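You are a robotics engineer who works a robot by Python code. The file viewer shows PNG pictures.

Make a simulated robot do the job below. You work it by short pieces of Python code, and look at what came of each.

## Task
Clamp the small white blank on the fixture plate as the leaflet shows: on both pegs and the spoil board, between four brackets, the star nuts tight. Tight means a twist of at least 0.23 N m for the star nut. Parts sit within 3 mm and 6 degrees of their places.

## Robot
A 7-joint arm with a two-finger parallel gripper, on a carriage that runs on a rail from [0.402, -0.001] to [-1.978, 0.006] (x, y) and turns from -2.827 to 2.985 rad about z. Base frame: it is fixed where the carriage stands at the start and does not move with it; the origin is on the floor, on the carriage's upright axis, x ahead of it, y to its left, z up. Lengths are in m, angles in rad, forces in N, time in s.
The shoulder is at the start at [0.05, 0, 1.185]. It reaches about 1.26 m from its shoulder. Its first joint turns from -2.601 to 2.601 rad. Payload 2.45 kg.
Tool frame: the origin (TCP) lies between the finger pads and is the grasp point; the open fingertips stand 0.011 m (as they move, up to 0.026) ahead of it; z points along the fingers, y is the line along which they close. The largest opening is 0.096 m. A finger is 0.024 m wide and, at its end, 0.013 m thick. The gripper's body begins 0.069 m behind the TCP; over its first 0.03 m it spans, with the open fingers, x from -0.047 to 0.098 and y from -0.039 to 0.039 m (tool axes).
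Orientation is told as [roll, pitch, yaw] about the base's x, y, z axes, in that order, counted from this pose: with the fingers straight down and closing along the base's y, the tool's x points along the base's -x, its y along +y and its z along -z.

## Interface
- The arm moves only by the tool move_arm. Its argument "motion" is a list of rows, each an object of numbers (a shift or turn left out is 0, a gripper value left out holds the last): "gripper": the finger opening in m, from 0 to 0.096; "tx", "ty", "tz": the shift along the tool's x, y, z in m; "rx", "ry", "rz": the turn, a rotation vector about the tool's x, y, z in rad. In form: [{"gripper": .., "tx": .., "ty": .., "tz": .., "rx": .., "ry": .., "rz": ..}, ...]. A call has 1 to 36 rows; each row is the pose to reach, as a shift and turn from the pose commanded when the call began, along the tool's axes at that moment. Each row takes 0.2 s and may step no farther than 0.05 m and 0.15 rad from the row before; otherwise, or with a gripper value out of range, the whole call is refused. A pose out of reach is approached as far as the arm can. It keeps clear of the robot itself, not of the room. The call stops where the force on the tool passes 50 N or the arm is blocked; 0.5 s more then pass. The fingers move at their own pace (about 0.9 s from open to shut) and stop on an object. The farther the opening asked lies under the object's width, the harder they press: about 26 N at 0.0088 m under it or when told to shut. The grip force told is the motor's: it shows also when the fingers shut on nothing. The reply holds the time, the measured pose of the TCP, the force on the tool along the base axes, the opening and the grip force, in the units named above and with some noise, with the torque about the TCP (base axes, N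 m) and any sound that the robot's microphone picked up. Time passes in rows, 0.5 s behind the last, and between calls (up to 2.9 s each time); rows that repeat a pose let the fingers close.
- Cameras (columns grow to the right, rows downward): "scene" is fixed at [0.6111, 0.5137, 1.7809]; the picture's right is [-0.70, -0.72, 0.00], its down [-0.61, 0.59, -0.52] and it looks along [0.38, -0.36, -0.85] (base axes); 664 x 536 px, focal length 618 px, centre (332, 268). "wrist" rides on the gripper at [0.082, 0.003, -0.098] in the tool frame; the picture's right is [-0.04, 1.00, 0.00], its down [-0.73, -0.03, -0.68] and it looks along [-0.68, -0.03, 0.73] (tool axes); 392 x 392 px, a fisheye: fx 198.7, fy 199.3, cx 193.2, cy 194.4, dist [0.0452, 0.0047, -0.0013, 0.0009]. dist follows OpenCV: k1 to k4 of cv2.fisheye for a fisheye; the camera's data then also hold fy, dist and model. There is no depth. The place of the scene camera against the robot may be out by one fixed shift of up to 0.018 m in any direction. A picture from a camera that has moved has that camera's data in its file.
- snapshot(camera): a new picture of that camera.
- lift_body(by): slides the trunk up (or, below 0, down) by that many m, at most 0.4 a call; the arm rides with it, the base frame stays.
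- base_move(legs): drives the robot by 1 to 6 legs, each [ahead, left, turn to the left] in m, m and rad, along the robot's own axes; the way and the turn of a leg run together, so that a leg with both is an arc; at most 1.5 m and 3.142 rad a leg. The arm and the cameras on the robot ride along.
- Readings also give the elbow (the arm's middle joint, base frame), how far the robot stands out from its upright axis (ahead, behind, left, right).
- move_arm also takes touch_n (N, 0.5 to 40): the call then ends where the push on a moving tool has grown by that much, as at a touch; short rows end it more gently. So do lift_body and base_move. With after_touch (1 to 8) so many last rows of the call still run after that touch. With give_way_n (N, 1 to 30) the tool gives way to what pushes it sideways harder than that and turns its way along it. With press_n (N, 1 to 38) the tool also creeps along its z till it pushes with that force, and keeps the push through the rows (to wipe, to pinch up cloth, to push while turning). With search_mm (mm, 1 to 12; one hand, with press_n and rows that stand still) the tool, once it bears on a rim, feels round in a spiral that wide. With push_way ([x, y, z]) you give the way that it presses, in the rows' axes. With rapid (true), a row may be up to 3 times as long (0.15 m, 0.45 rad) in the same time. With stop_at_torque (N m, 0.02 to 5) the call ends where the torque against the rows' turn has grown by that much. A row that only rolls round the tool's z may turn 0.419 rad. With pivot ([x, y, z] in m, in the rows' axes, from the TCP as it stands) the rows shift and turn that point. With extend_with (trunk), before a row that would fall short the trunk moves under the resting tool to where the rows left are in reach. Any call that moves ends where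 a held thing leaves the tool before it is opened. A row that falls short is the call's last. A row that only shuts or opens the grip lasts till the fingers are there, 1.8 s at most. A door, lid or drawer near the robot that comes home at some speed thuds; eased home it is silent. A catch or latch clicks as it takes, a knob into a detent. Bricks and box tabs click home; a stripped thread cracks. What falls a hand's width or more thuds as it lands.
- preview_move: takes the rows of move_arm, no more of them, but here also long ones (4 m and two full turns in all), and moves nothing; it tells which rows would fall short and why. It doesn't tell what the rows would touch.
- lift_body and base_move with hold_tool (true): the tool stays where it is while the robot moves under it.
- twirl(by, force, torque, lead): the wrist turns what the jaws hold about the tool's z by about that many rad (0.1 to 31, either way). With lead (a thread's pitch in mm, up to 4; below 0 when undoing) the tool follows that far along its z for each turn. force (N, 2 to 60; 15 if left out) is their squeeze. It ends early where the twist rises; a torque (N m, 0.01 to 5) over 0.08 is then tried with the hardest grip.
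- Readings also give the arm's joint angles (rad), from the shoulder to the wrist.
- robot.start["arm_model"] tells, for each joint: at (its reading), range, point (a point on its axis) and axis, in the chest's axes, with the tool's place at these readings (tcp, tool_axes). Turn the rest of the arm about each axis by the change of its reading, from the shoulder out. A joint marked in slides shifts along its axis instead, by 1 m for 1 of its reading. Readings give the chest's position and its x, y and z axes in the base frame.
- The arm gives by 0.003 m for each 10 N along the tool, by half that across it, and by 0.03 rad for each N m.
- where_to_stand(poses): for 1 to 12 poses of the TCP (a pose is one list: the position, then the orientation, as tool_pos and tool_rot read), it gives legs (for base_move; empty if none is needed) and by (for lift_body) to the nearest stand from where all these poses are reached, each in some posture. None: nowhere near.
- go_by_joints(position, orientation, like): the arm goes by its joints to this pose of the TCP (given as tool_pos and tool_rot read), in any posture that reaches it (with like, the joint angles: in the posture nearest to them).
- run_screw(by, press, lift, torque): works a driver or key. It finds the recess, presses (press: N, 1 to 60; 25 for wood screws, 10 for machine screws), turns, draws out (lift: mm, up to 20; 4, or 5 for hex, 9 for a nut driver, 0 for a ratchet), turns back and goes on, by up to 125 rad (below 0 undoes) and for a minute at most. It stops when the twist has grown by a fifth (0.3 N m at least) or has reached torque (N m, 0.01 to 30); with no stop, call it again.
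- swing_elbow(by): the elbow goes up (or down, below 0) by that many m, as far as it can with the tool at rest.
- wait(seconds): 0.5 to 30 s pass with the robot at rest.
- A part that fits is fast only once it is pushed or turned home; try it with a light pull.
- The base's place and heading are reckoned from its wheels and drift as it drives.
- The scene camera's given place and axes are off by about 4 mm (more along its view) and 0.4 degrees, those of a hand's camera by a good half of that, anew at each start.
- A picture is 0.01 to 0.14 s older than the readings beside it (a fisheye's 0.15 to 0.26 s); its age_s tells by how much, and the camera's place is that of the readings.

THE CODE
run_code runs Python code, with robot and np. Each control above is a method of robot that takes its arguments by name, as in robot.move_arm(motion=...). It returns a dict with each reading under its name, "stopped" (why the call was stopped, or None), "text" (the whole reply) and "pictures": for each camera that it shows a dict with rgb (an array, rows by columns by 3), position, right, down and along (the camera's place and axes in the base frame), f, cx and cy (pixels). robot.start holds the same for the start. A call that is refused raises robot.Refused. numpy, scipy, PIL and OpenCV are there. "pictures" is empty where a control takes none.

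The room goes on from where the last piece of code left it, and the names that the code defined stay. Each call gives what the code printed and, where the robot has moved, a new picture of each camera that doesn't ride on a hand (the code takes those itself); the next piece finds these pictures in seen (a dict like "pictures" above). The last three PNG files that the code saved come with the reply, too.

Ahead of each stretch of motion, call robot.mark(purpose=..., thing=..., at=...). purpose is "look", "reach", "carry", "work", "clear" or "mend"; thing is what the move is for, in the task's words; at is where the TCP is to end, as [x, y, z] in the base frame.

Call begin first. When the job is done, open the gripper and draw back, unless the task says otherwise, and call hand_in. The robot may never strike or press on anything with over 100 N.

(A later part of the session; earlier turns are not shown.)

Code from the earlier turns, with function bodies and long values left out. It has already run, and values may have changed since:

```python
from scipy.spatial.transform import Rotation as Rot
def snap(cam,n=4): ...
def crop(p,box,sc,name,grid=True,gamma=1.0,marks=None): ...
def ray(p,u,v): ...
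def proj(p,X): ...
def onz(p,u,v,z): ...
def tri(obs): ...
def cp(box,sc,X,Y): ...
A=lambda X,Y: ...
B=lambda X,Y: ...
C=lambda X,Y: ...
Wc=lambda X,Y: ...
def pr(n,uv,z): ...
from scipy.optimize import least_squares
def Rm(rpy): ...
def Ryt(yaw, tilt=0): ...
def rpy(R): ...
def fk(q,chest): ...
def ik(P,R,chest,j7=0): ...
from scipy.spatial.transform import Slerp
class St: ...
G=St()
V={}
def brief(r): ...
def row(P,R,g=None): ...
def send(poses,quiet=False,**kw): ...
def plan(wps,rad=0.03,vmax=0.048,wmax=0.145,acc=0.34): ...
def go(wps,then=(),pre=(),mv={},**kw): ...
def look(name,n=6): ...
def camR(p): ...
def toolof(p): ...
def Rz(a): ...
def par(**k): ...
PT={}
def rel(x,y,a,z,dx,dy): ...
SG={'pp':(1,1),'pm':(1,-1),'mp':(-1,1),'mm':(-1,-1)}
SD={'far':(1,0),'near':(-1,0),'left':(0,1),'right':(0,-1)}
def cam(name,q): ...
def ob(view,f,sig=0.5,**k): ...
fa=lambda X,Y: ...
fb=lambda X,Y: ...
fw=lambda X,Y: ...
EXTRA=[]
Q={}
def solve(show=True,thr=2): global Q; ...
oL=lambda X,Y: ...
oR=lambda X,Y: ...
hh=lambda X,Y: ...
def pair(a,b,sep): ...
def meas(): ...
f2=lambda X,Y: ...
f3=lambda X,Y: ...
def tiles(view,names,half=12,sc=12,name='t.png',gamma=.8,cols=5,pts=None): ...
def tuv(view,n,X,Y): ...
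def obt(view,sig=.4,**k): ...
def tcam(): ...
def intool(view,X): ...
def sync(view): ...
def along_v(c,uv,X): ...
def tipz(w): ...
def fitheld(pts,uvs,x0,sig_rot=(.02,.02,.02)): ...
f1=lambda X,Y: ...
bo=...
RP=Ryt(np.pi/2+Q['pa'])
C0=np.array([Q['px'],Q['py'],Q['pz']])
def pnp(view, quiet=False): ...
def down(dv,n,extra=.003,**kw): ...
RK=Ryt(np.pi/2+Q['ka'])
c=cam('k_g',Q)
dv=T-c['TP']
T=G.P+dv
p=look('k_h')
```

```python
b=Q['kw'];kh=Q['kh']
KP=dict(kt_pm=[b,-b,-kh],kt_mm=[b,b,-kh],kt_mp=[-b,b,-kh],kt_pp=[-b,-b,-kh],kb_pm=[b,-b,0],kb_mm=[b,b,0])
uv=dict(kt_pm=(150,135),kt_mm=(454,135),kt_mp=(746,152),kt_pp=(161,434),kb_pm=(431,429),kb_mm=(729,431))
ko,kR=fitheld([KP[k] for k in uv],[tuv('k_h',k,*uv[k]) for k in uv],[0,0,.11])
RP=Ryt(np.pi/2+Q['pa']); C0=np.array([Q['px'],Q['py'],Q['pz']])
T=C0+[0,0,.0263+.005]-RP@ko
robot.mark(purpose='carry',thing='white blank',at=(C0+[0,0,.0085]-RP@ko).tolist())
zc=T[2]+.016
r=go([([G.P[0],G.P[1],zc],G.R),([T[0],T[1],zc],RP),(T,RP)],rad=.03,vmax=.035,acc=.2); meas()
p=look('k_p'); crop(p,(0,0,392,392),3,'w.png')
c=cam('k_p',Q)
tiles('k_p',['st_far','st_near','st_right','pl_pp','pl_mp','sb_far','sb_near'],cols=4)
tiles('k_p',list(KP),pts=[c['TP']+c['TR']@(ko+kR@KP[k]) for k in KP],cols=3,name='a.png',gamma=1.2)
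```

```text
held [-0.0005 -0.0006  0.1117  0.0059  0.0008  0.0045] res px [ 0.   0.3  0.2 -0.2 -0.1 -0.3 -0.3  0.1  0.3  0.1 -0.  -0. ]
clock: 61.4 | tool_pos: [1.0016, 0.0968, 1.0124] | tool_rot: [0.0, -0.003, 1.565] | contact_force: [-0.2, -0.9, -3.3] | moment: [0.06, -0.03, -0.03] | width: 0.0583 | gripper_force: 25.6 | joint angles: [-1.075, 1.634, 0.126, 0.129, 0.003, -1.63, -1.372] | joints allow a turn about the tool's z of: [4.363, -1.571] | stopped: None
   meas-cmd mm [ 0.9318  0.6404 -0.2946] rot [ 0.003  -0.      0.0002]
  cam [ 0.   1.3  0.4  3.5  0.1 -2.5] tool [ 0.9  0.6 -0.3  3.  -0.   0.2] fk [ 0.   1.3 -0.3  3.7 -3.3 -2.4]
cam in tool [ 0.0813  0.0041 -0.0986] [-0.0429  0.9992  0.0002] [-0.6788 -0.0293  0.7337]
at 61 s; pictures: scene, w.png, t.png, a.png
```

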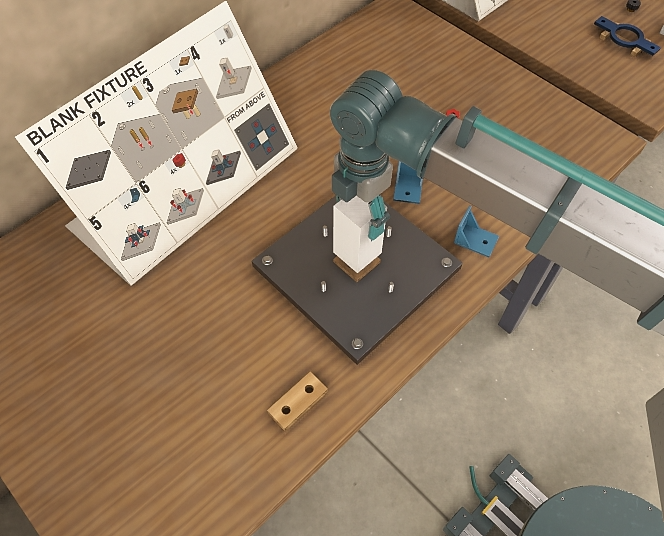

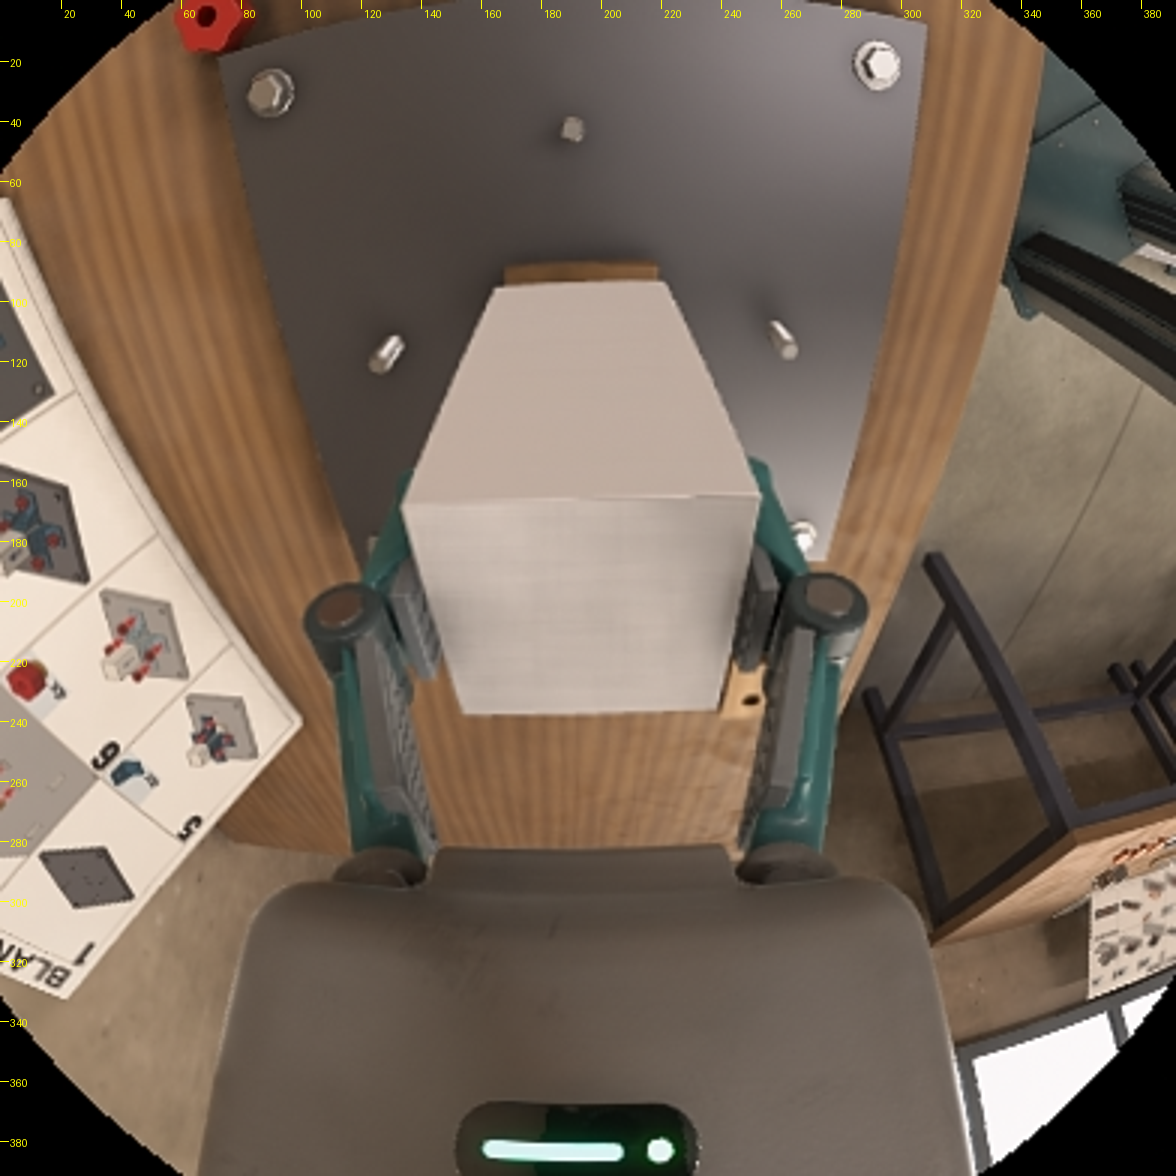

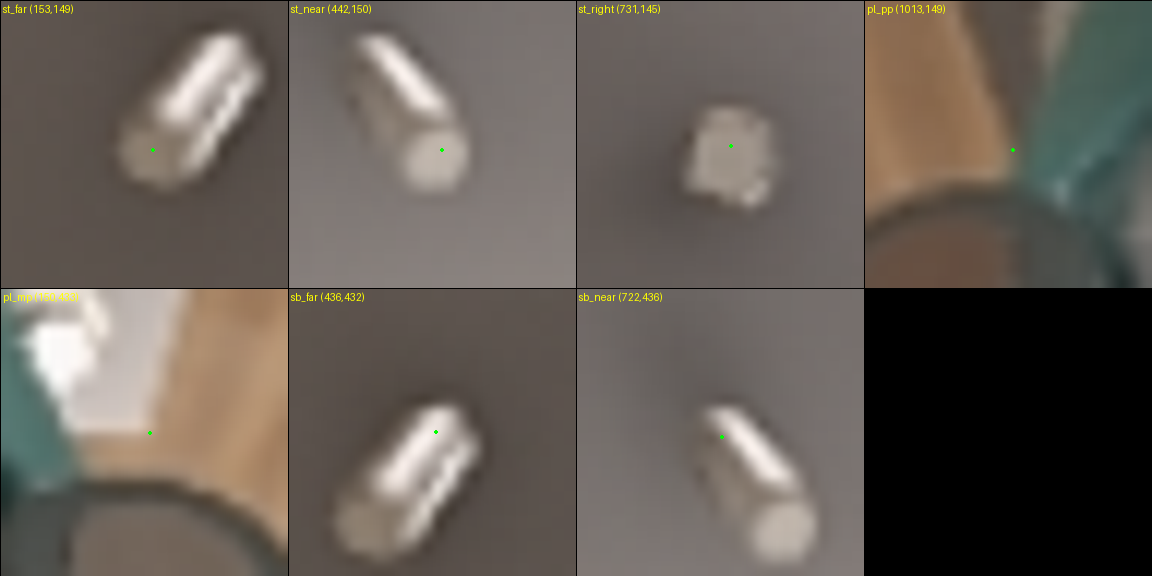

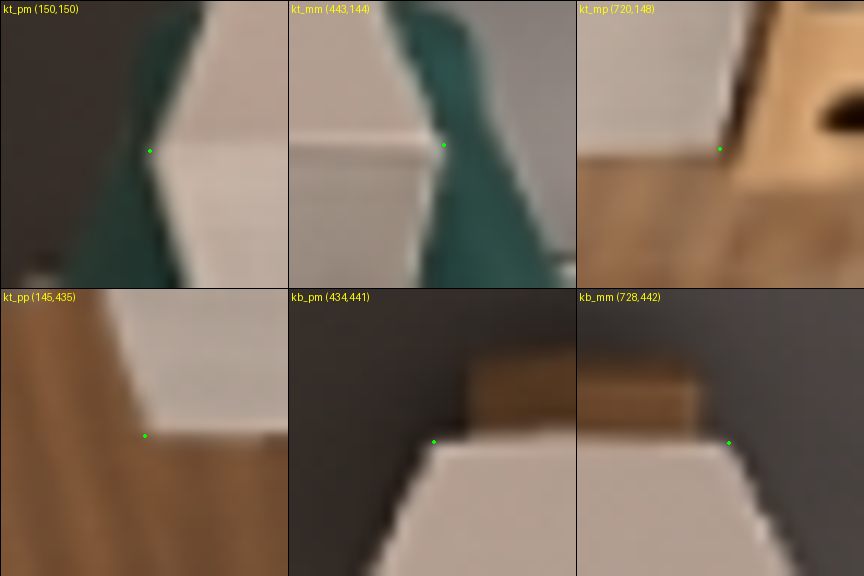

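```python
obt('k_p',.3,st_far=(151,156),st_near=(437,160),st_right=(729,154),pl_mp=(147,434))
ob('k_p',fw,.6,pl_pm=(218,58),pl_mm=(927,24)); ob('k_p',fw,1,n1=(206,15))
c=pnp('k_p'); print(intool('k_p',C0+[0,0,.0263]),ko)
dv=C0+[0,0,Q['bt']]-(c['TP']+c['TR']@ko); print(dv)
assert np.linalg.norm(dv[:2])<.002
r=down(dv,8,touch_n=7); meas()
p=look('k_i'); crop(p,(100,20,290,180),7,'a.png',gamma=.8)
S2=snap('scene',6); crop(S2,(300,180,420,310),9,'b.png')
```

```text
pnp [-0.3 -0.8  0.3 -0.2  0.2  0.1] res [ 0.6  0.1  0.1 -0.9 -0.2  0.5 -0.2  0.7 -0.4 -0.7  0.3 -0.4 -0.2  0.1] TP [1.0004 0.0967 1.0134] [ 0.0002 -0.0032  1.5624]
[ 0.0004 -0.0009  0.1174] [-0.0005 -0.0006  0.1117]
[ 0.0003 -0.0009 -0.0235]
clock: 63.8 | tool_pos: [1.0021, 0.0944, 0.9916] | tool_rot: [0.001, -0.003, 1.563] | contact_force: [-0.8, -0.1, -2.1] | moment: [0.01, 0.0, -0.01] | width: 0.0583 | gripper_force: 25.5 | joint angles: [-1.073, 1.604, 0.126, 0.129, 0.003, -1.602, -1.374] | joints allow a turn about the tool's z of: [4.363, -1.571] | stopped in row 8: the force on the tool changed by as much as was asked; the commanded pose now lies on the row's line, as far along as the tool got | stopped: stopped in row 8: the force on the tool changed by as much as was asked; the commanded pose now lies on the row's line, as far along as the tool got
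   meas-cmd mm [0. 0. 0.] rot [0. 0. 0.]
  cam [ 0.   0.   0.5 -1.2 -1.7 -1.6] tool [0. 0. 0. 0. 0. 0.] fk [-0.8  1.8 -0.7  0.3 -2.4 -0.7]
cam in tool [ 0.0818  0.0033 -0.0985] [-0.0417  0.9992  0.002 ] [-0.6776 -0.0298  0.7348]
at 64 s; pictures: scene, a.png, b.png
```

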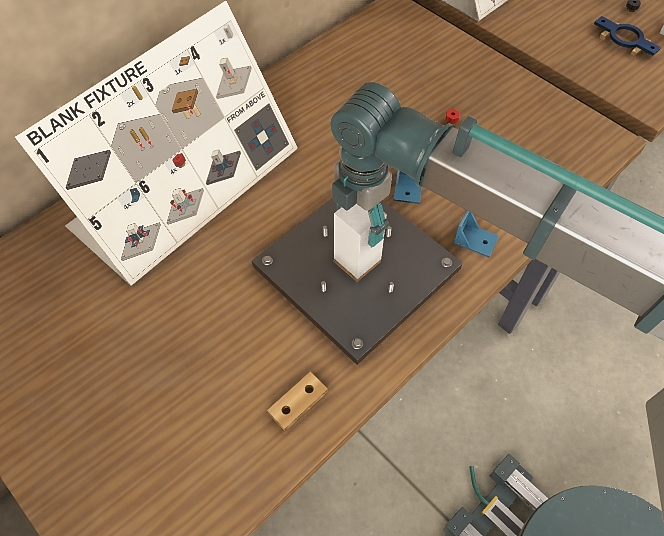

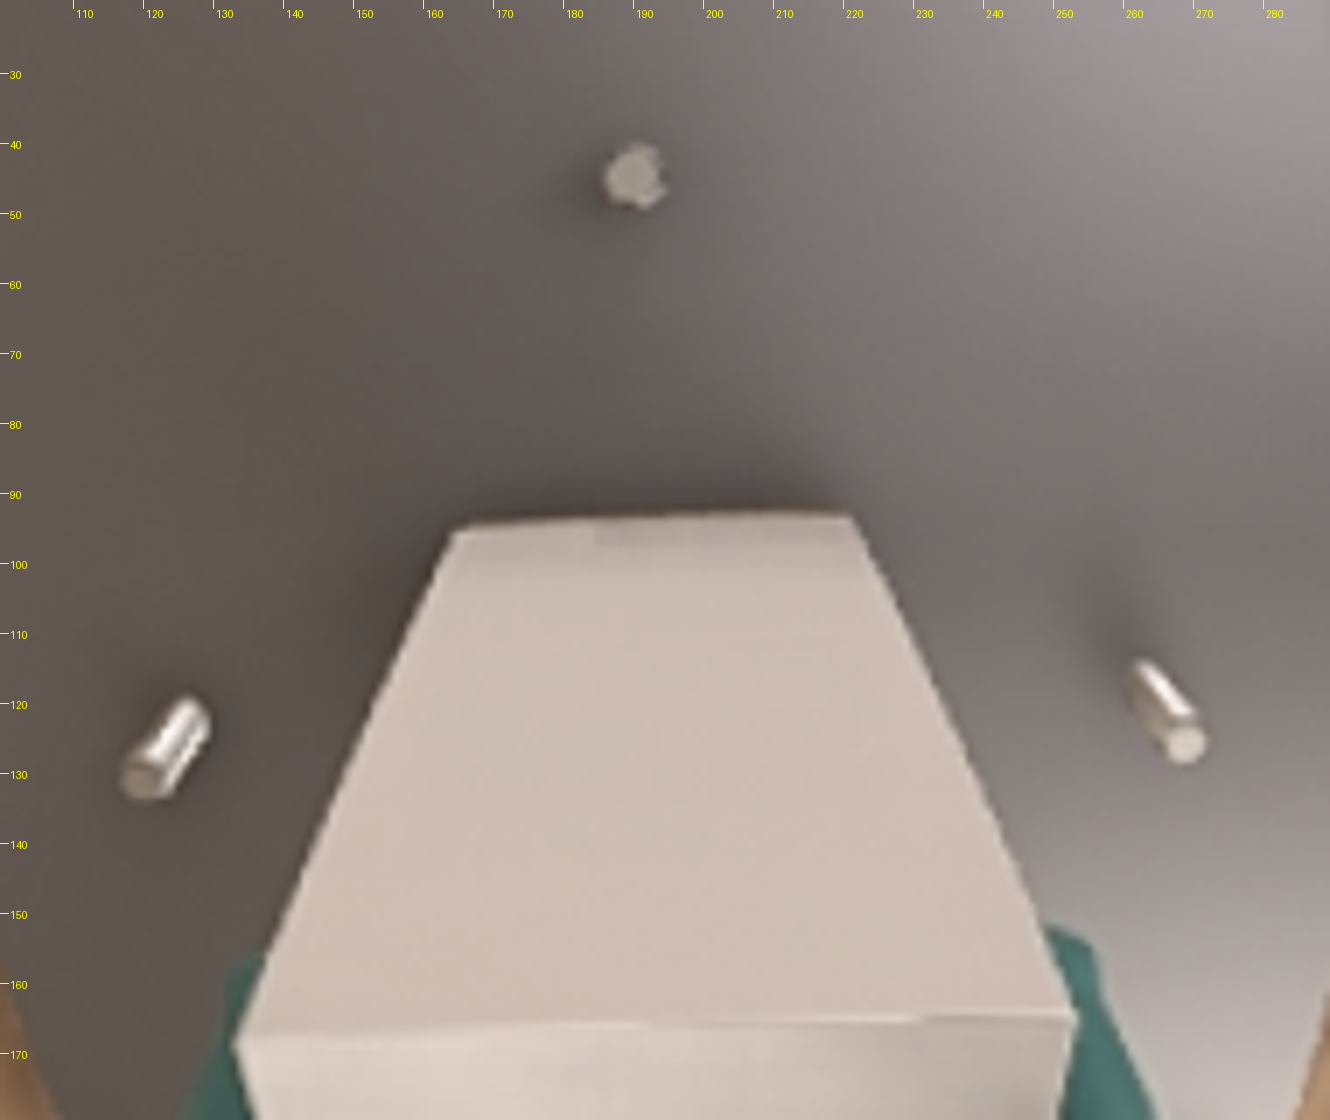

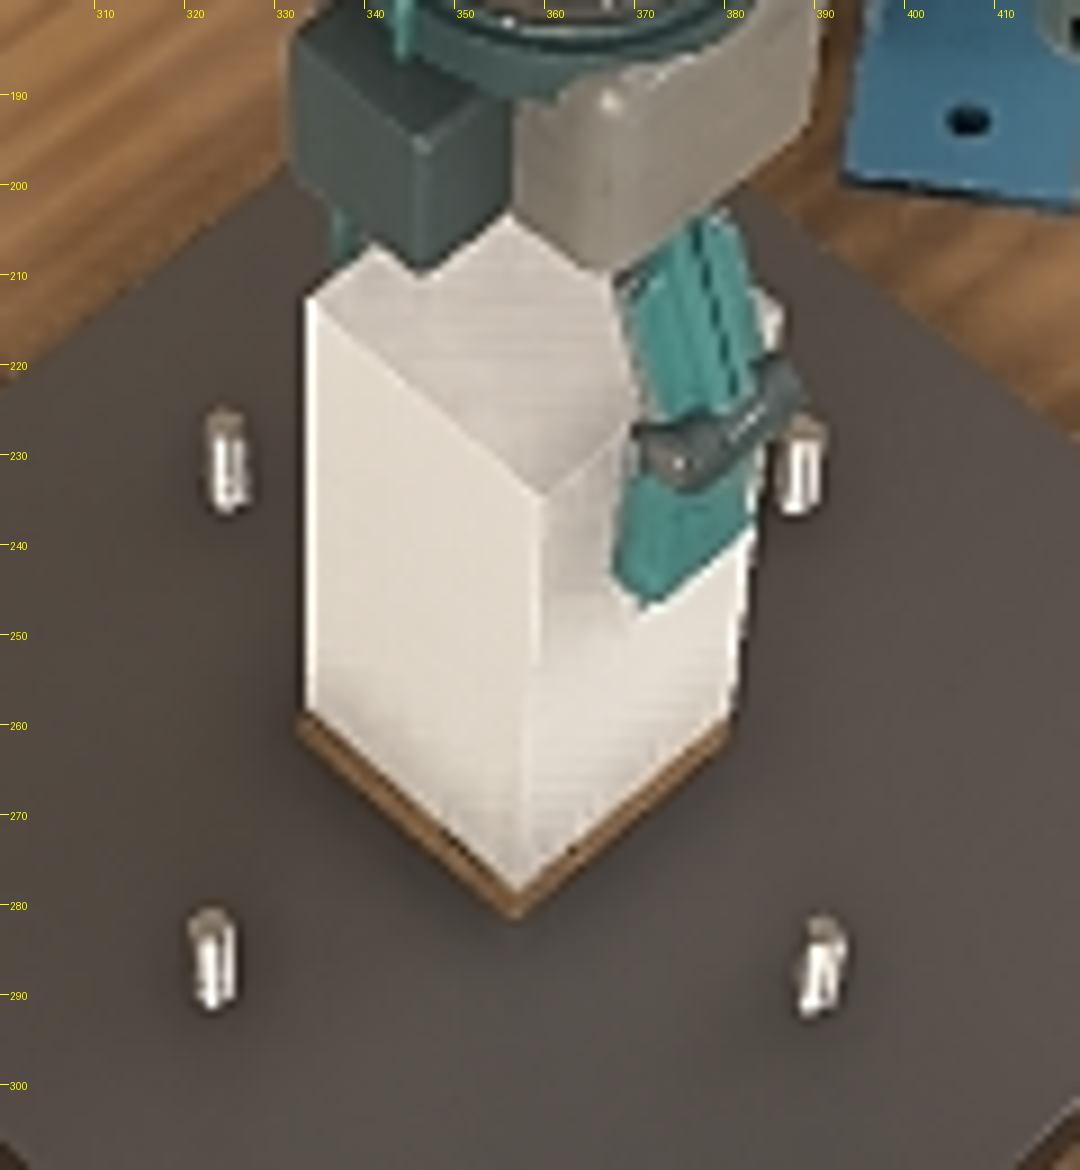

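```python
f1=lambda X,Y:cp((100,20),7,X,Y)
ob('k_i',f1,.3,st_far=(141,781),st_near=(1186,744),st_right=(632,177))
c=pnp('k_i'); sc_=cam('S0',Q); f2=lambda X,Y:cp((300,180),9,X,Y)
def sympair(c,uvp,uvm):
    def res(x): return (proj(sc_,[c['TP']+c['TR']@x,c['TP']+c['TR']@(x*[1,-1,1])])-[uvp,uvm]).ravel()
    s=least_squares(res,[-.04,.02,-.07]); return s.x,s.fun
print('box bottom',sympair(c,f2(424,277),f2(293,178)))
print('box top',sympair(c,f2(424,143),f2(288,45)))
print('blank top',sympair(c,f2(541,495),f2(306,298)))
print('blank bot',sympair(c,f2(518,888),f2(306,708)))
def onplane(c,uv,ax,val):
    o,d=ray(sc_,*uv); o=c['TR'].T@(o-c['TP']); d=c['TR'].T@d; return o+d*(val-o[ax])/d[ax]
print('box root',onplane(c,f2(512,213),1,.016))
for uv in[(600,272),(808,130),(608,100)]: print('body',onplane(c,f2(*uv),1,.037))
c1=cam('peg1_h',Q); f3=lambda X,Y:cp((255,290),9,X,Y)
print('box bottom',sympair(c1,f3(378,735),f3(226,600)))
print('box top',sympair(c1,f3(362,637),f3(215,497)))
print('box root',onplane(c1,f3(478,650),1,.016))
for uv in[(570,722),(828,520),(572,590)]: print('body',onplane(c1,f3(*uv),1,.037))
tc=tcam()
for XY in[(440,847),(725,842),(300,882),(870,878),(245,935),(925,925),(200,1170),(972,1170),(580,1104)]:
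    o,d=ray(tc,*fw(*XY)); print(XY,[o+d*(x-o[0])/d[0] for x in(.022,.026)])
crop(S2,(310,120,420,230),11,'a.png',gamma=.8)
```

```text
pnp [-1.7  0.7 -1.   0.1  0.3 -0. ] res [ 0.8  0.2 -0.6  0.1  0.2 -0.3] TP [1.0004 0.0951 0.9911] [-0.0004 -0.002   1.5614]
box bottom (array([-0.0458,  0.0144, -0.0824]), array([-0.2446,  0.2966,  0.2476, -0.3003]))
box top (array([-0.0467,  0.0143, -0.117 ]), array([-0.3354,  0.4131,  0.3397, -0.4184]))
blank top (array([-0.03  ,  0.0284, -0.0209]), array([ 0.0164, -0.0196, -0.0167,  0.02  ]))
blank bot (array([-0.0298,  0.0283,  0.1103]), array([-0.1517,  0.1733,  0.1548, -0.1769]))
box root [-0.0273  0.016  -0.0843]
body [-0.0292  0.037  -0.0907]
body [ 0.0189  0.037  -0.0838]
body [-0.0303  0.037  -0.1345]
box bottom (array([-0.0479,  0.015 , -0.0823]), array([-0.4256,  0.43  ,  0.4317, -0.4362]))
box top (array([-0.0473,  0.0145, -0.1166]), array([-0.1162,  0.1184,  0.1179, -0.1201]))
box root [-0.0289  0.016  -0.0839]
body [-0.0308  0.037  -0.0978]
body [ 0.0194  0.037  -0.0857]
body [-0.029   0.037  -0.1403]
(440, 847) [array([ 0.022 , -0.0145, -0.0711]), array([ 0.026 , -0.0133, -0.0727])]
(725, 842) [array([ 0.022 ,  0.0154, -0.0709]), array([ 0.026 ,  0.0146, -0.0725])]
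(300, 882) [array([ 0.022 , -0.0296, -0.0765]), array([ 0.026 , -0.0274, -0.0777])]
(870, 878) [array([ 0.022 ,  0.0303, -0.0766]), array([ 0.026 ,  0.0285, -0.0778])]
(245, 935) [array([ 0.022 , -0.0346, -0.0833]), array([ 0.026 , -0.0321, -0.0841])]
(925, 925) [array([ 0.022 ,  0.0352, -0.0826]), array([ 0.026 ,  0.033 , -0.0834])]
(200, 1170) [array([ 0.022 , -0.0341, -0.1078]), array([ 0.026 , -0.0316, -0.1069])]
(972, 1170) [array([ 0.022 ,  0.0348, -0.1072]), array([ 0.026 ,  0.0326, -0.1064])]
(580, 1104) [array([ 0.022 ,  0.0004, -0.0961]), array([ 0.026 ,  0.0006, -0.096 ])]
at 64 s; pictures: a.png
```

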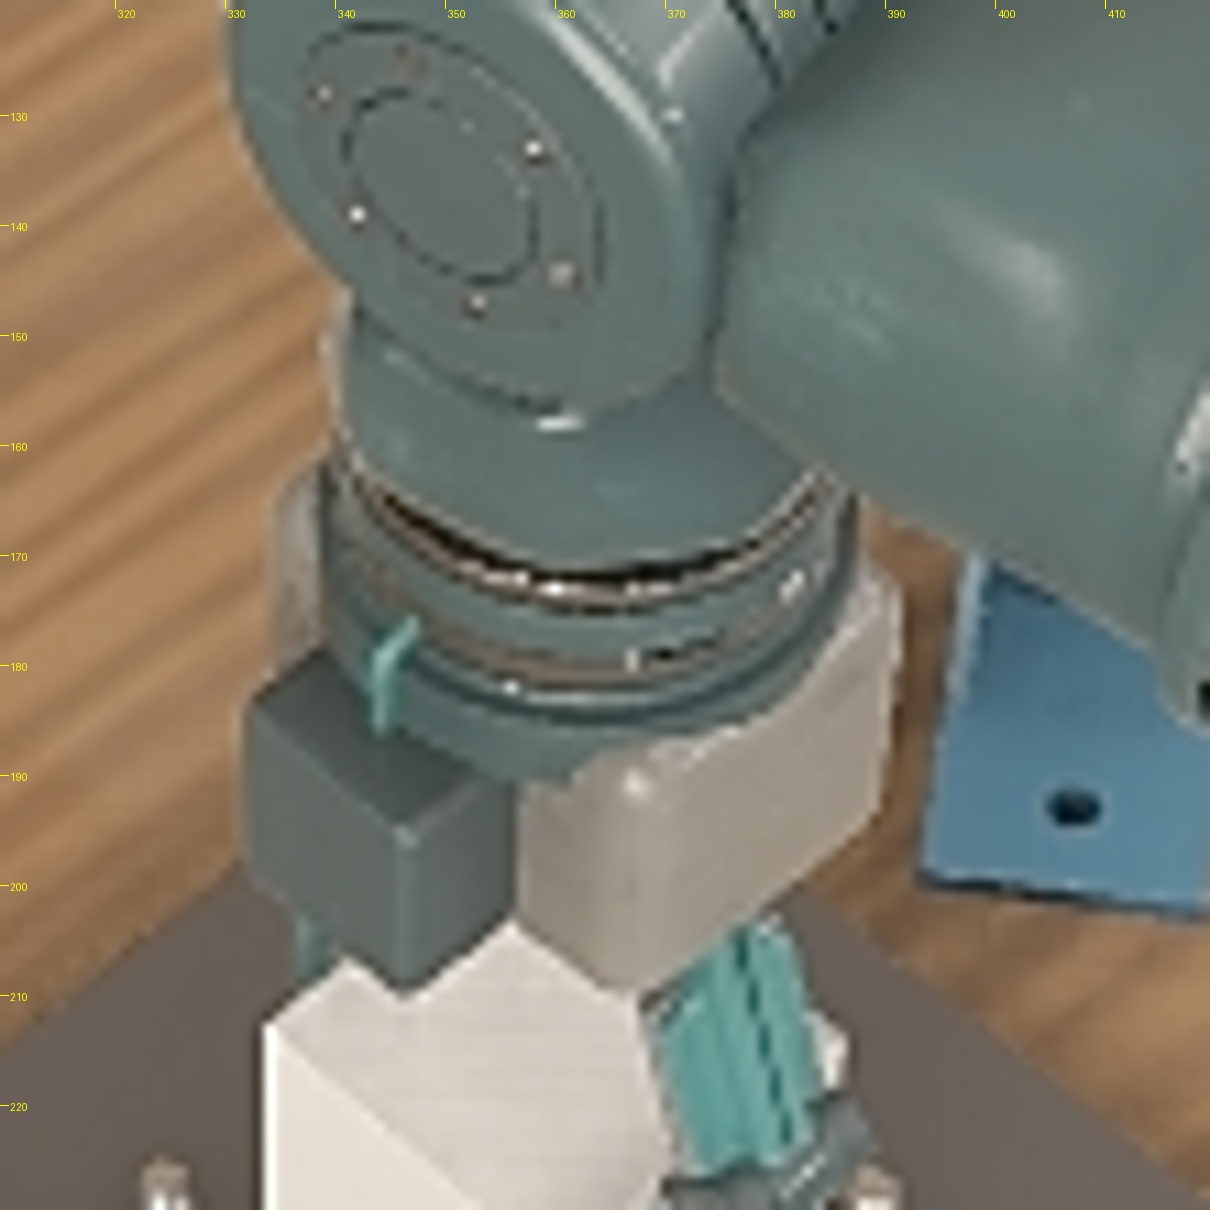

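```python
TILT=np.radians(20)
def boxpts(lo,hi,st=.006):
    ax=[np.linspace(l,h,max(2,int((h-l)/st)+2)) for l,h in zip(lo,hi)]; g=np.array(np.meshgrid(*ax)).reshape(3,-1).T
    return g[(np.isclose(g,lo)|np.isclose(g,hi)).any(1)]
BODY={'body':boxpts([-.027,-.038,-.135],[.026,.038,-.072]),'box':boxpts([-.047,-.015,-.117],[-.026,.015,-.082]),'cam':boxpts([.026,-.017,-.125],[.098,.02,-.08]),'wrist':boxpts([-.055,-.055,-.27],[.055,.055,-.16],.012)}
def grippts(w):
    t=tipz(w); f=np.r_[boxpts([-.012,w/2,t-.045],[.012,w/2+.013,t],.004),boxpts([-.014,w/2+.004,t-.058],[.014,w/2+.02,t-.042],.004)]
    return dict(BODY,fing=np.r_[f,f*[1,-1,1]])
BRP=np.r_[boxpts([-.018,-.025,0],[.05,.025,.004],.004),boxpts([.046,-.025,0],[.05,.025,.055],.004)]
OB={}
def obox(n,x,y,a,lo,hi): OB[n]=(np.array([x,y,0]),Rz(a),np.array(lo),np.array(hi))
def obr(k,x,y,a,z):
    obox('br'+k+'w',x,y,a,[.038,-.025,z],[.05,.025,z+.055]); obox('br'+k+'g',x,y,a,[.02,-.025,z],[.05,.025,z+.035]); obox('br'+k+'b',x,y,a,[-.018,-.025,z],[.05,.025,z+.004])
obox('table',0,0,0,[.79,-2,0],[1.5,1,Q['tz']]); obox('plate',Q['px'],Q['py'],Q['pa'],[-.13,-.13,0],[.13,.13,Q['pz']]); obox('blank',Q['px'],Q['py'],Q['pa'],[-.029,-.029,0],[.029,.029,Q['pz']+.1385])
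obox('leaf',1.245,.39,.083,[0,-.43,0],[.2,.01,1.16])
for n in SD: s_=PT['st_'+n](Q); obox('stud'+n,s_[0],s_[1],0,[-.004,-.004,0],[.004,.004,s_[2]])
for n,(i,j) in SG.items(): obox('bolt'+n,Q['px']+i*.112,Q['py']+j*.112,0,[-.009,-.009,0],[.009,.009,Q['pz']+.008])
for k in 'ABCD': obr(k,Q['r%sx'%k],Q['r%sy'%k],Q['r%sa'%k],Q['tz'])
for i in range(1,5): obox('nut%d'%i,Q['n%dx'%i],Q['n%dy'%i],0,[-.015,-.015,0],[.015,.015,Q['tz']+.021])
def clear(ps,held=None,skip=(),lim=.02):
    best={}
    for i,(P,R,g) in enumerate(ps):
        parts=grippts(max(g,G.last['width']) if held is not None else g)
        if held is not None: parts['held']=held
        for pn,pts in parts.items():
            X=pts@R.T+P
            for on,(o,M,lo,hi) in OB.items():
                if on.startswith(tuple(skip)): continue
                Y=(X-o)@M; d=np.linalg.norm(np.maximum(0,np.maximum(lo-Y,Y-hi)),axis=1).min()
                if d<best.get((pn,on),(lim,))[0]: best[(pn,on)]=(d,i+1)
    print(len(ps),'rows;',', '.join('%s-%s %.0fmm@%d'%(*k,v[0]*1e3,v[1]) for k,v in best.items()))
    print(robot.preview_move(motion=[row(*p) for p in ps[:36]])['text'])
def brpose(x,y,a,z): return rel(x,y,a,z+.034,Q['rl']-.026,0),Ryt(a,TILT)
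def brpick(k): return brpose(Q['r%sx'%k],Q['r%sy'%k],Q['r%sa'%k],Q['tz'])
c=cam('k_i',Q); G.P=c['TP'].copy(); G.R=RP.copy()
T,RT=brpick('B')
P0=G.P.copy(); G.g=.072
ps=plan([(P0+[0,0,.06],RP,.072),([.965,0.0,1.045],Ryt(1.1,.15),.072),(T+[0,0,.075],RT,.072),(T+[0,0,.005],RT,.072)],rad=.03,vmax=.04,acc=.25)
clear(ps)
```

```text
16 rows; fing-blank 6mm@1, fing-brBw 11mm@14, fing-brBg 11mm@15, fing-plate 14mm@16, fing-table 16mm@16, fing-brBb 16mm@16
every row is in reach
at 64 s; pictures: scene
```

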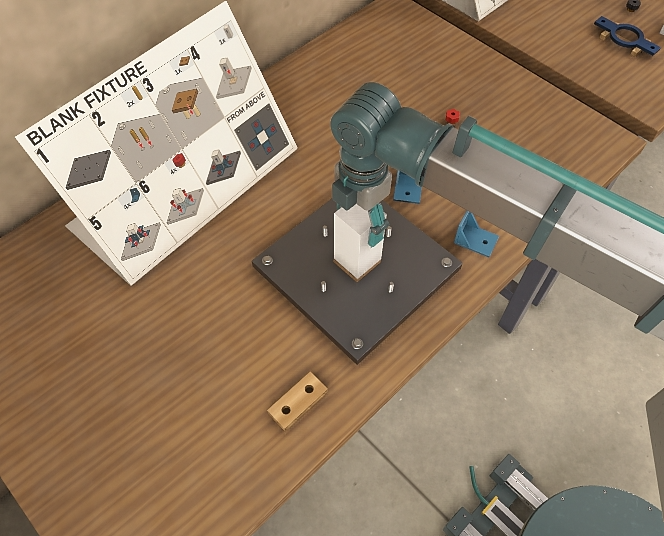

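```python
robot.mark(purpose='clear',thing='white blank',at=(G.P+[0,0,.06]).tolist())
send([(G.P,G.R,.076)],quiet=True)
robot.mark(purpose='reach',thing='first bracket',at=T.tolist())
ps=plan([(P0+[0,0,.062],RP),([.955,-.01,1.045],Ryt(1.0,.18)),(T+[0,0,.085],RT),(T+[0,0,.005],RT)],rad=.028,vmax=.04,acc=.2)
r=send(ps); meas()
p=look('B_g'); crop(p,(0,0,392,392),3,'w.png'); crop(p,(130,95,260,240),9,'a.png',gamma=.8,marks=proj(cam('B_g',Q),[PT['B'+n](Q) for n in('h','fp','fm','tp','tm')]))
S3=snap('scene',6); crop(S3,(300,180,420,310),7,'b.png')
```

```text
clock: 68.5 | tool_pos: [0.898, -0.0991, 0.8884] | tool_rot: [0.002, -0.347, 0.302] | contact_force: [0.6, -0.7, -0.9] | moment: [0.01, 0.0, 0.01] | width: 0.0755 | gripper_force: 0.1 | joint angles: [-0.731, 1.4, 0.038, 0.044, 0.173, -1.093, -0.513] | joints allow a turn about the tool's z of: [3.491, -2.443] | stopped: None
   meas-cmd mm [ 0.64   -1.2645 -0.812 ] rot [0.0012 0.0025 0.0001]
  cam [ 0.2 -0.3 -1.2  2.7  1.8  0.2] tool [ 0.6 -1.3 -0.8  1.2  2.5  0.1] fk [-0.2  0.4 -1.   2.2  2.1  1.2]
cam in tool [ 0.0824  0.004  -0.0976] [-0.0405  0.9992 -0.001 ] [-0.6794 -0.0268  0.7332]
at 68 s; pictures: scene, w.png, a.png, b.png
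```

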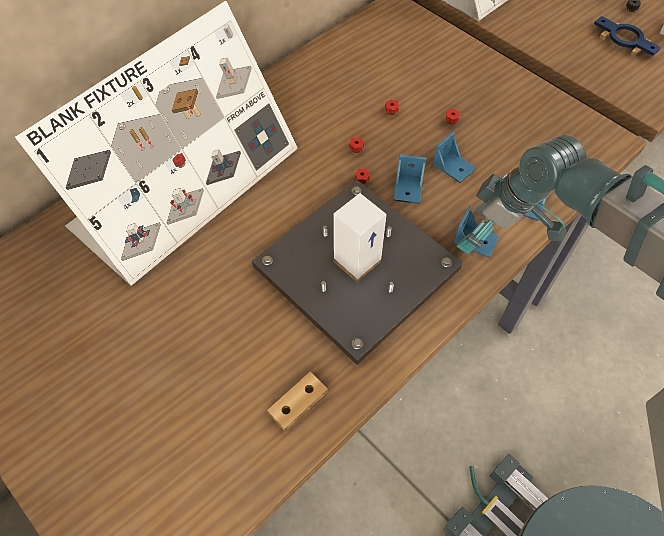

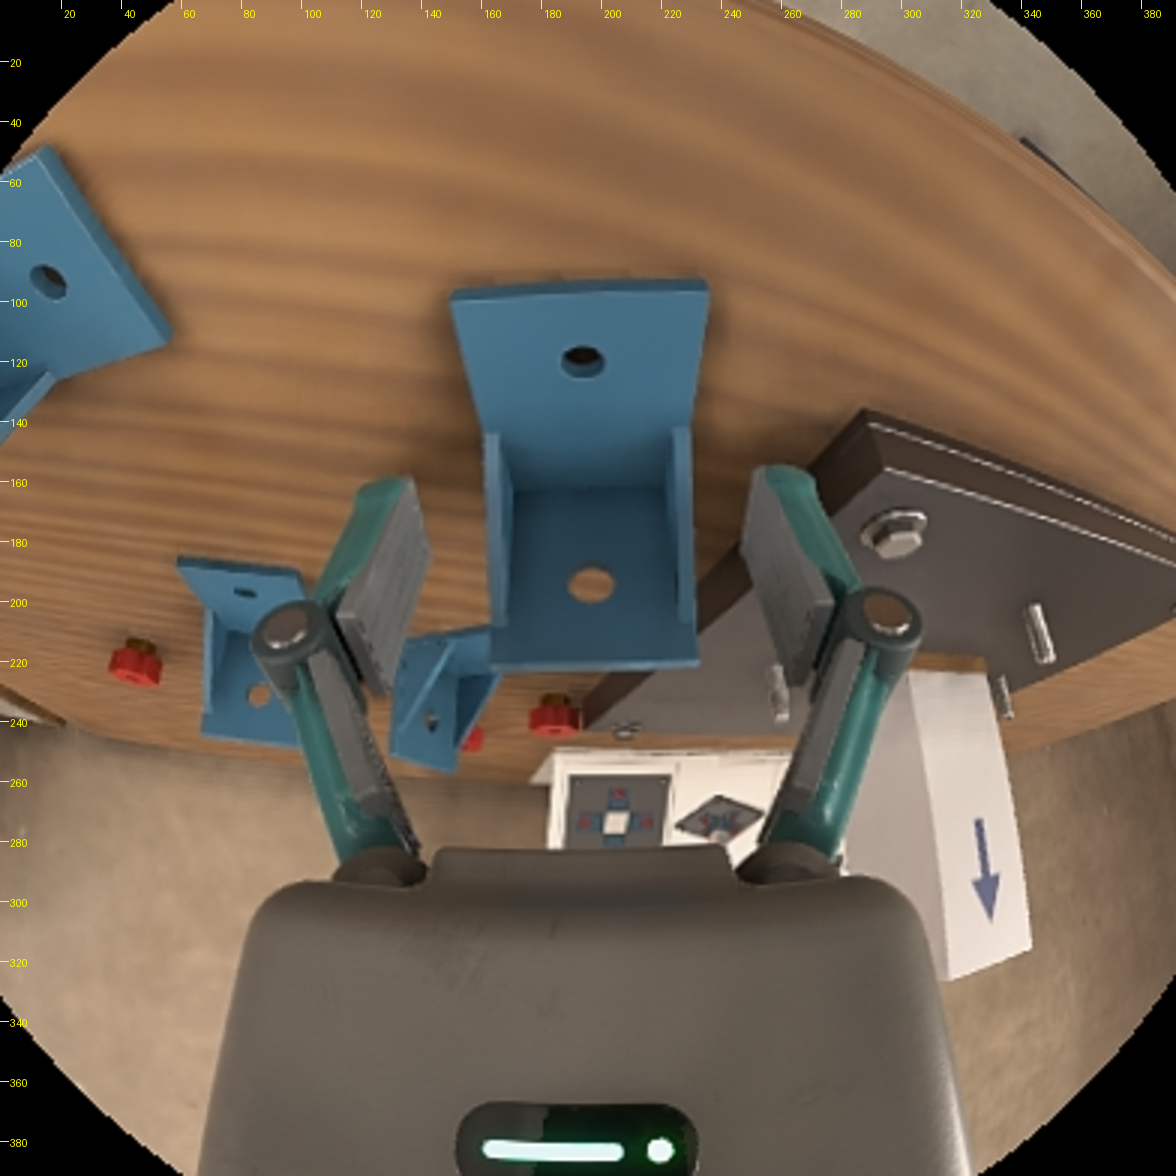

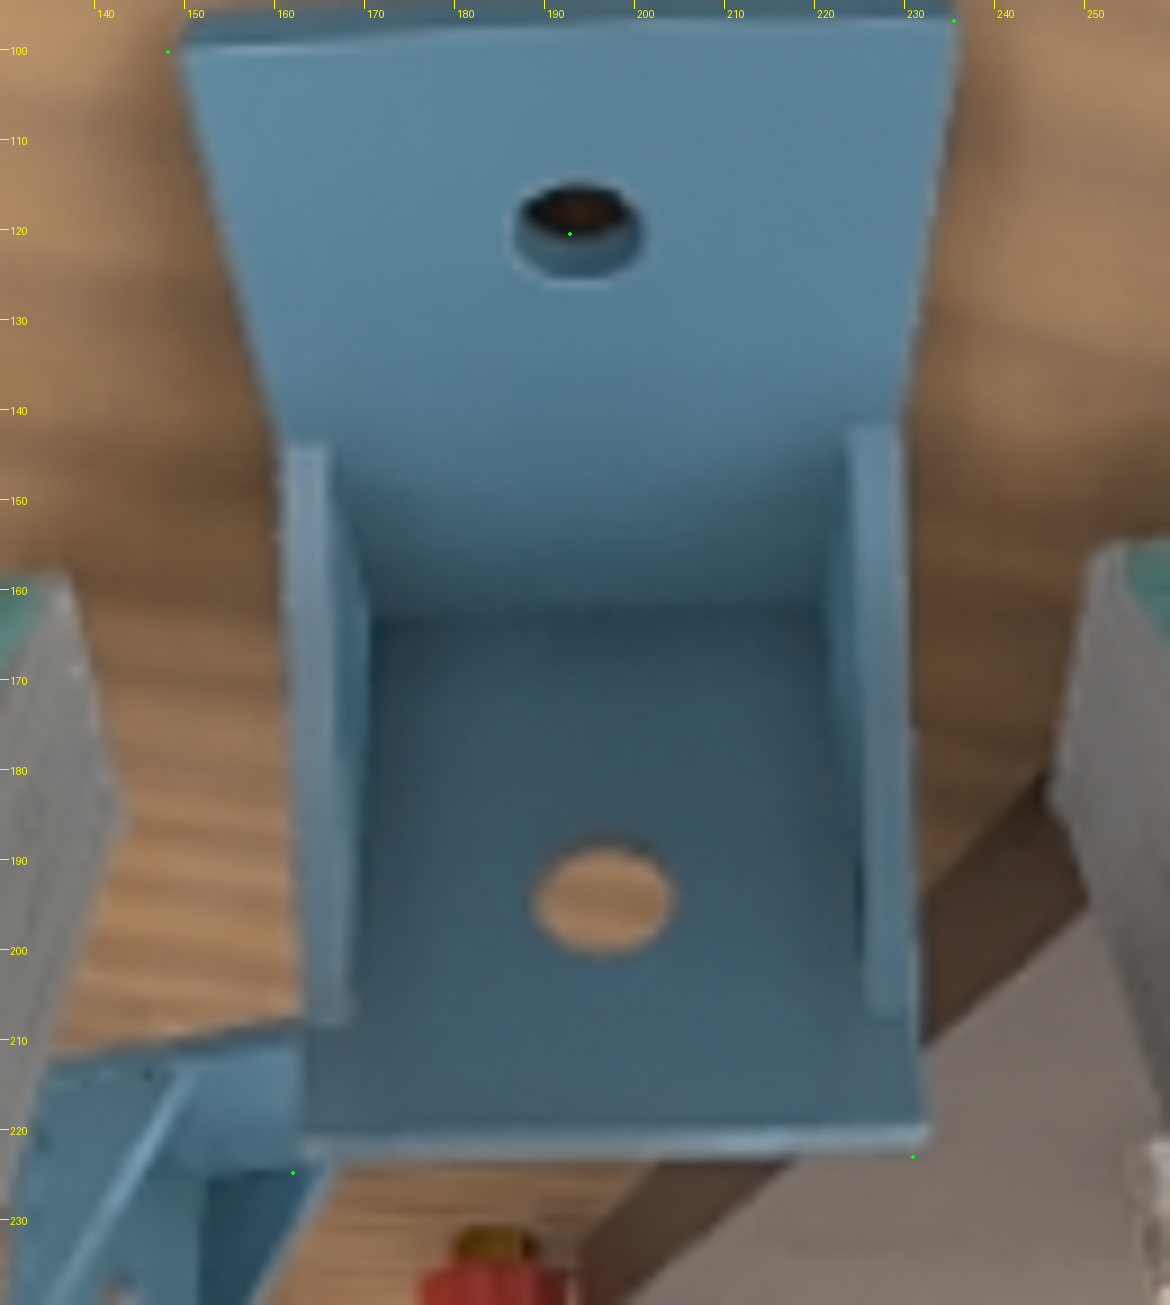

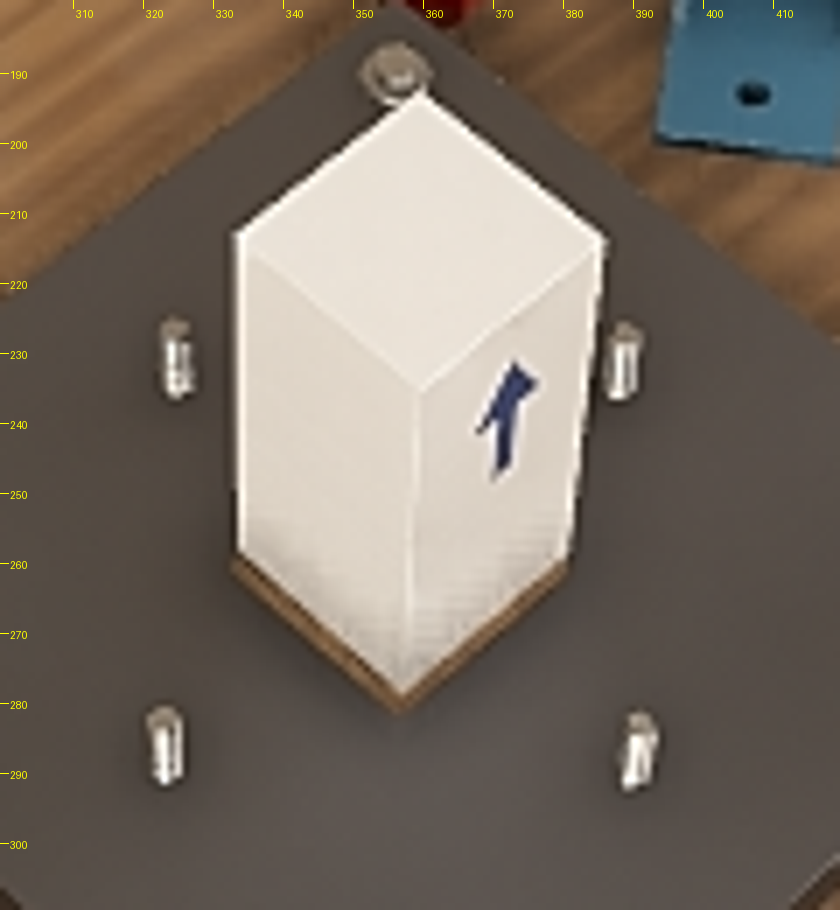

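```python
par(qx=(Q['px'],.003),qy=(Q['py'],.003),qa=(Q['pa'],.03),gx=(.02,.01),gz=(.045,.01),gt=(.004,.002),wz=(.035,.01))
for n,(i,j) in SG.items():
    PT['Kt_'+n]=lambda q,i=i,j=j:rel(q['qx'],q['qy'],q['qa'],q['pz']+q['bt']+q['kh'],i*q['kw'],j*q['kw'])
    PT['Kb_'+n]=lambda q,i=i,j=j:rel(q['qx'],q['qy'],q['qa'],q['pz']+q['bt'],i*q['kw'],j*q['kw'])
BL={'h':lambda q:(0,0,q['rt']),'w':lambda q:(q['rl']-q['rt']/2,0,q['wz'])}
for n,j in(('p',1),('m',-1)):
    BL['f'+n]=lambda q,j=j:(-q['rf'],j*q['rw'],q['rt'])
    BL['e'+n]=lambda q,j=j:(-q['rf'],j*q['rw'],0)
    BL['t'+n]=lambda q,j=j:(q['rl'],j*q['rw'],q['rh'])
    BL['u'+n]=lambda q,j=j:(q['rl']-q['rt'],j*q['rw'],q['rh'])
    BL['g'+n]=lambda q,j=j:(q['gx'],j*(q['rw']-q['gt']),q['rt'])
    BL['z'+n]=lambda q,j=j:(q['rl']-q['rt'],j*(q['rw']-q['gt']),q['gz'])
    BL['i'+n]=lambda q,j=j:(q['rl']-q['rt'],j*(q['rw']-q['gt']),q['rt'])
for k in 'ABCD':
    for n,f in BL.items(): PT[k+n]=lambda q,k=k,f=f:rel(q['r%sx'%k],q['r%sy'%k],q['r%sa'%k],q['tz']+f(q)[2],*f(q)[:2])
f1=lambda X,Y:cp((130,95),9,X,Y); f2=lambda X,Y:cp((300,180),7,X,Y)
ob('B_g',f1,.3,Bh=(580,231),Bfm=(180,52),Bfp=(963,20),Btm=(303,1161),Btp=(926,1146),Bum=(298,1137),Bup=(930,1122),Bw=(604,900))
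ob('B_g',f1,.5,Bgm=(329,444),Bgp=(847,426),Bzm=(351,1022),Bzp=(869,1014),Bim=(371,619),Bip=(828,606))
ob('B_g',fw,.6,Ah=(49,283),Ch=(245,592),pl_mm=(884,467),Kt_mm=(948,981),Kt_mp=(1032,947),Kb_mm=(908,670),Kb_mp=(987,673),Bem=(455,290),Bep=(705,279),Cw=(259,695),Ctm=(200,736))
ob('S0',f2,.3,Kt_pp=(232,235),Kt_pm=(422,92),Kt_mm=(607,238),Kt_mp=(420,388),Kb_pp=(236,550),Kb_mp=(402,692),Kb_mm=(569,555))
import time; t0=time.time()
solve(show=['px','py','pz','pa','t','r','g','q','m','w','n','s']); print(time.time()-t0)
c=cam('B_g',Q); T,RT=brpick('B'); print(T-c['TP'],rpy(c['TR']),rpy(RT))
crop(V['B_g'],(25,200,65,240),20,'a.png',gamma=.8,marks=proj(c,[PT['n4'](Q),PT['n4'](Q)-[0,0,Q['nh']]]))
crop(V['B_g'],(165,220,205,260),20,'b.png',gamma=.8,marks=proj(c,[PT['n1'](Q),PT['n1'](Q)-[0,0,Q['nh']]]))
```

```text
rms 0.542746782921581
sx 0.0117±0.0020; sy 0.0084±0.0017; sz 0.0003±0.0021; sa 0.0057±0.0015; sb -0.0007±0.0019; sc -0.0050±0.0014; mx -0.0006±0.0004; my -0.0002±0.0002; mz 0.0028±0.0013; ma 0.0041±0.0014; mb -0.0019±0.0018; mc -0.0016±0.0016; px 1.0015±0.0003; py 0.0968±0.0005; pa -0.0056±0.0013; pz 0.8697±0.0013; sr 0.0796±0.0002; sh 0.0247±0.0002; tz 0.8500±0.0014; gh 0.0434±0.0005; rl 0.0498±0.0004; rf 0.0177±0.0003; rw 0.0249±0.0001; rt 0.0046±0.0003; rh 0.0542±0.0004; nh 0.0203±0.0014; rAx 0.8668±0.0007; rAy -0.2217±0.0008; rAa -1.2213±0.0110; rBx 0.8748±0.0005; rBy -0.1042±0.0006; rBa 0.3059±0.0027; rCx 1.0126±0.0007; rCy -0.2054±0.0008; rCa 0.0111±0.0105; rDx 1.0469±0.0007; rDy -0.0880±0.0008; rDa -0.9424±0.0119; n1x 1.1322±0.0010; n1y -0.0512±0.0010; n2x 1.1957±0.0013; n2y -0.1011±0.0014; n3x 1.2174±0.0014; n3y -0.2278±0.0017; n4x 1.1121±0.0013; n4y -0.2958±0.0017; qx 1.0016±0.0004; qy 0.0956±0.0006; qa -0.0125±0.0052; gx 0.0213±0.0004; gz 0.0445±0.0005; gt 0.0041±0.0002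; wz 0.0327±0.0004
11.49006462097168
[ 0.0002  0.0012 -0.0051] [ 0.0034 -0.3482  0.3013] [ 0.     -0.3491  0.3059]
at 68 s; pictures: a.png, b.png
```

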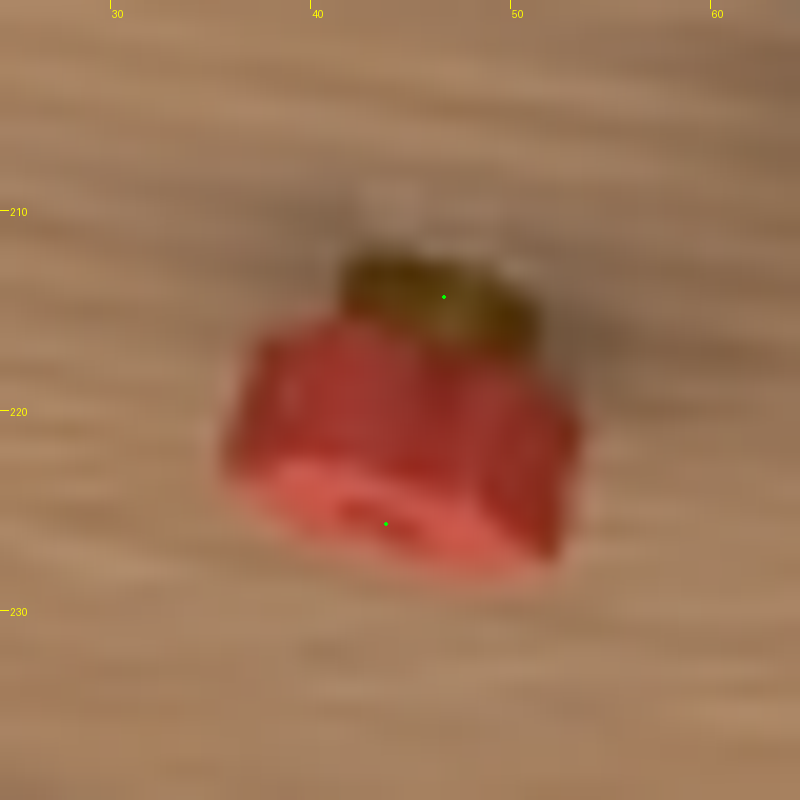

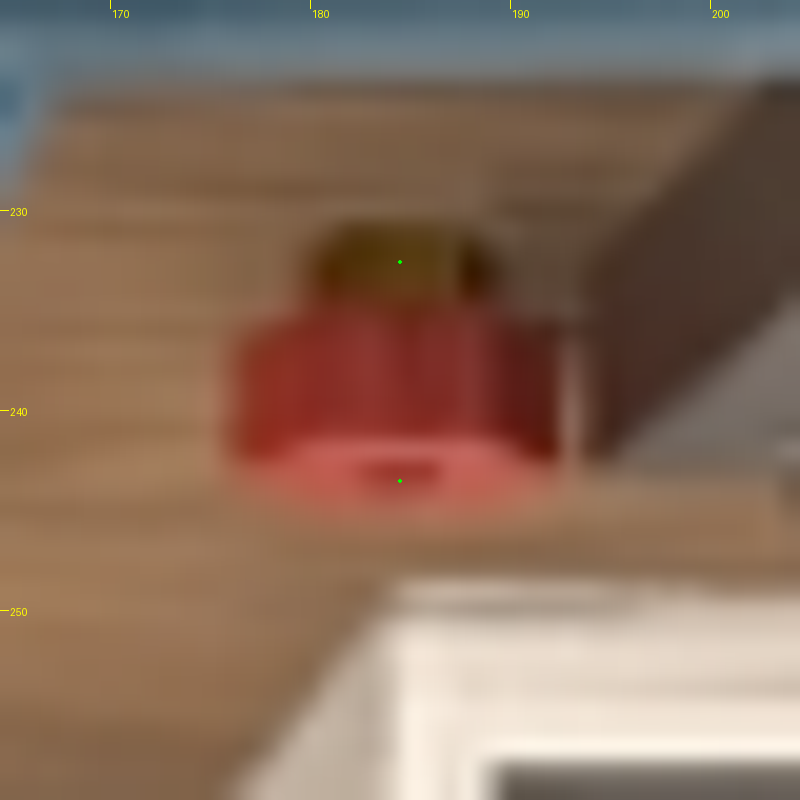

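```python
def close_on(view,k):
    c=cam(view,Q); T,RT=brpick(k); dv=T-c['TP']; print('dv',dv,Rot.from_matrix(RT@c['TR'].T).as_rotvec()); assert np.linalg.norm(dv)<.01
    dy=Rot.from_matrix(RT@c['TR'].T).as_rotvec()[2]; R=Rz(dy if abs(dy)>.01 else 0)@G.R
    T=G.P+dv
    return send([(G.P+dv*.6,R,.068),(T,R,.06),(T,R,.038)])
def heldnom():
    T,R=brpose(0,0,0,0); return -R.T@T,R.T
HN=['h','fm','fp','um','up','tm','tp','w']
def heldtiles(view,ho,hR,name='a.png'):
    c=cam(view,Q); tiles(view,HN,pts=[c['TP']+c['TR']@(ho+hR@BL[n](Q)) for n in HN],cols=4,name=name,gamma=.7)
r=close_on('B_g','B'); meas()
p=look('B_h'); heldtiles('B_h',*heldnom())
```

```text
dv [ 0.0002  0.0012 -0.0051] [-0.0028 -0.0017  0.0035]
clock: 69.6 | tool_pos: [0.8985, -0.0969, 0.8841] | tool_rot: [0.0, -0.347, 0.304] | contact_force: [0.2, -0.4, -0.5] | moment: [-0.02, 0.01, -0.01] | width: 0.0496 | gripper_force: 25.8 | joint angles: [-0.735, 1.393, 0.04, 0.044, 0.169, -1.084, -0.508] | joints allow a turn about the tool's z of: [3.491, -2.443] | stopped: None
   meas-cmd mm [ 0.895 -0.275 -0.057] rot [-0.0006  0.002   0.0014]
  cam [ 1.7  1.1  0.5 -1.1  1.7  1.4] tool [ 0.9 -0.3 -0.1 -0.6  2.   1.4] fk [ 1.3  0.4 -0.1 -0.6  1.4 -0.4]
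cam in tool [ 0.0807  0.0041 -0.0981] [-0.0401  0.9992  0.0008] [-0.6787 -0.0277  0.7339]
at 70 s; pictures: scene, a.png
```

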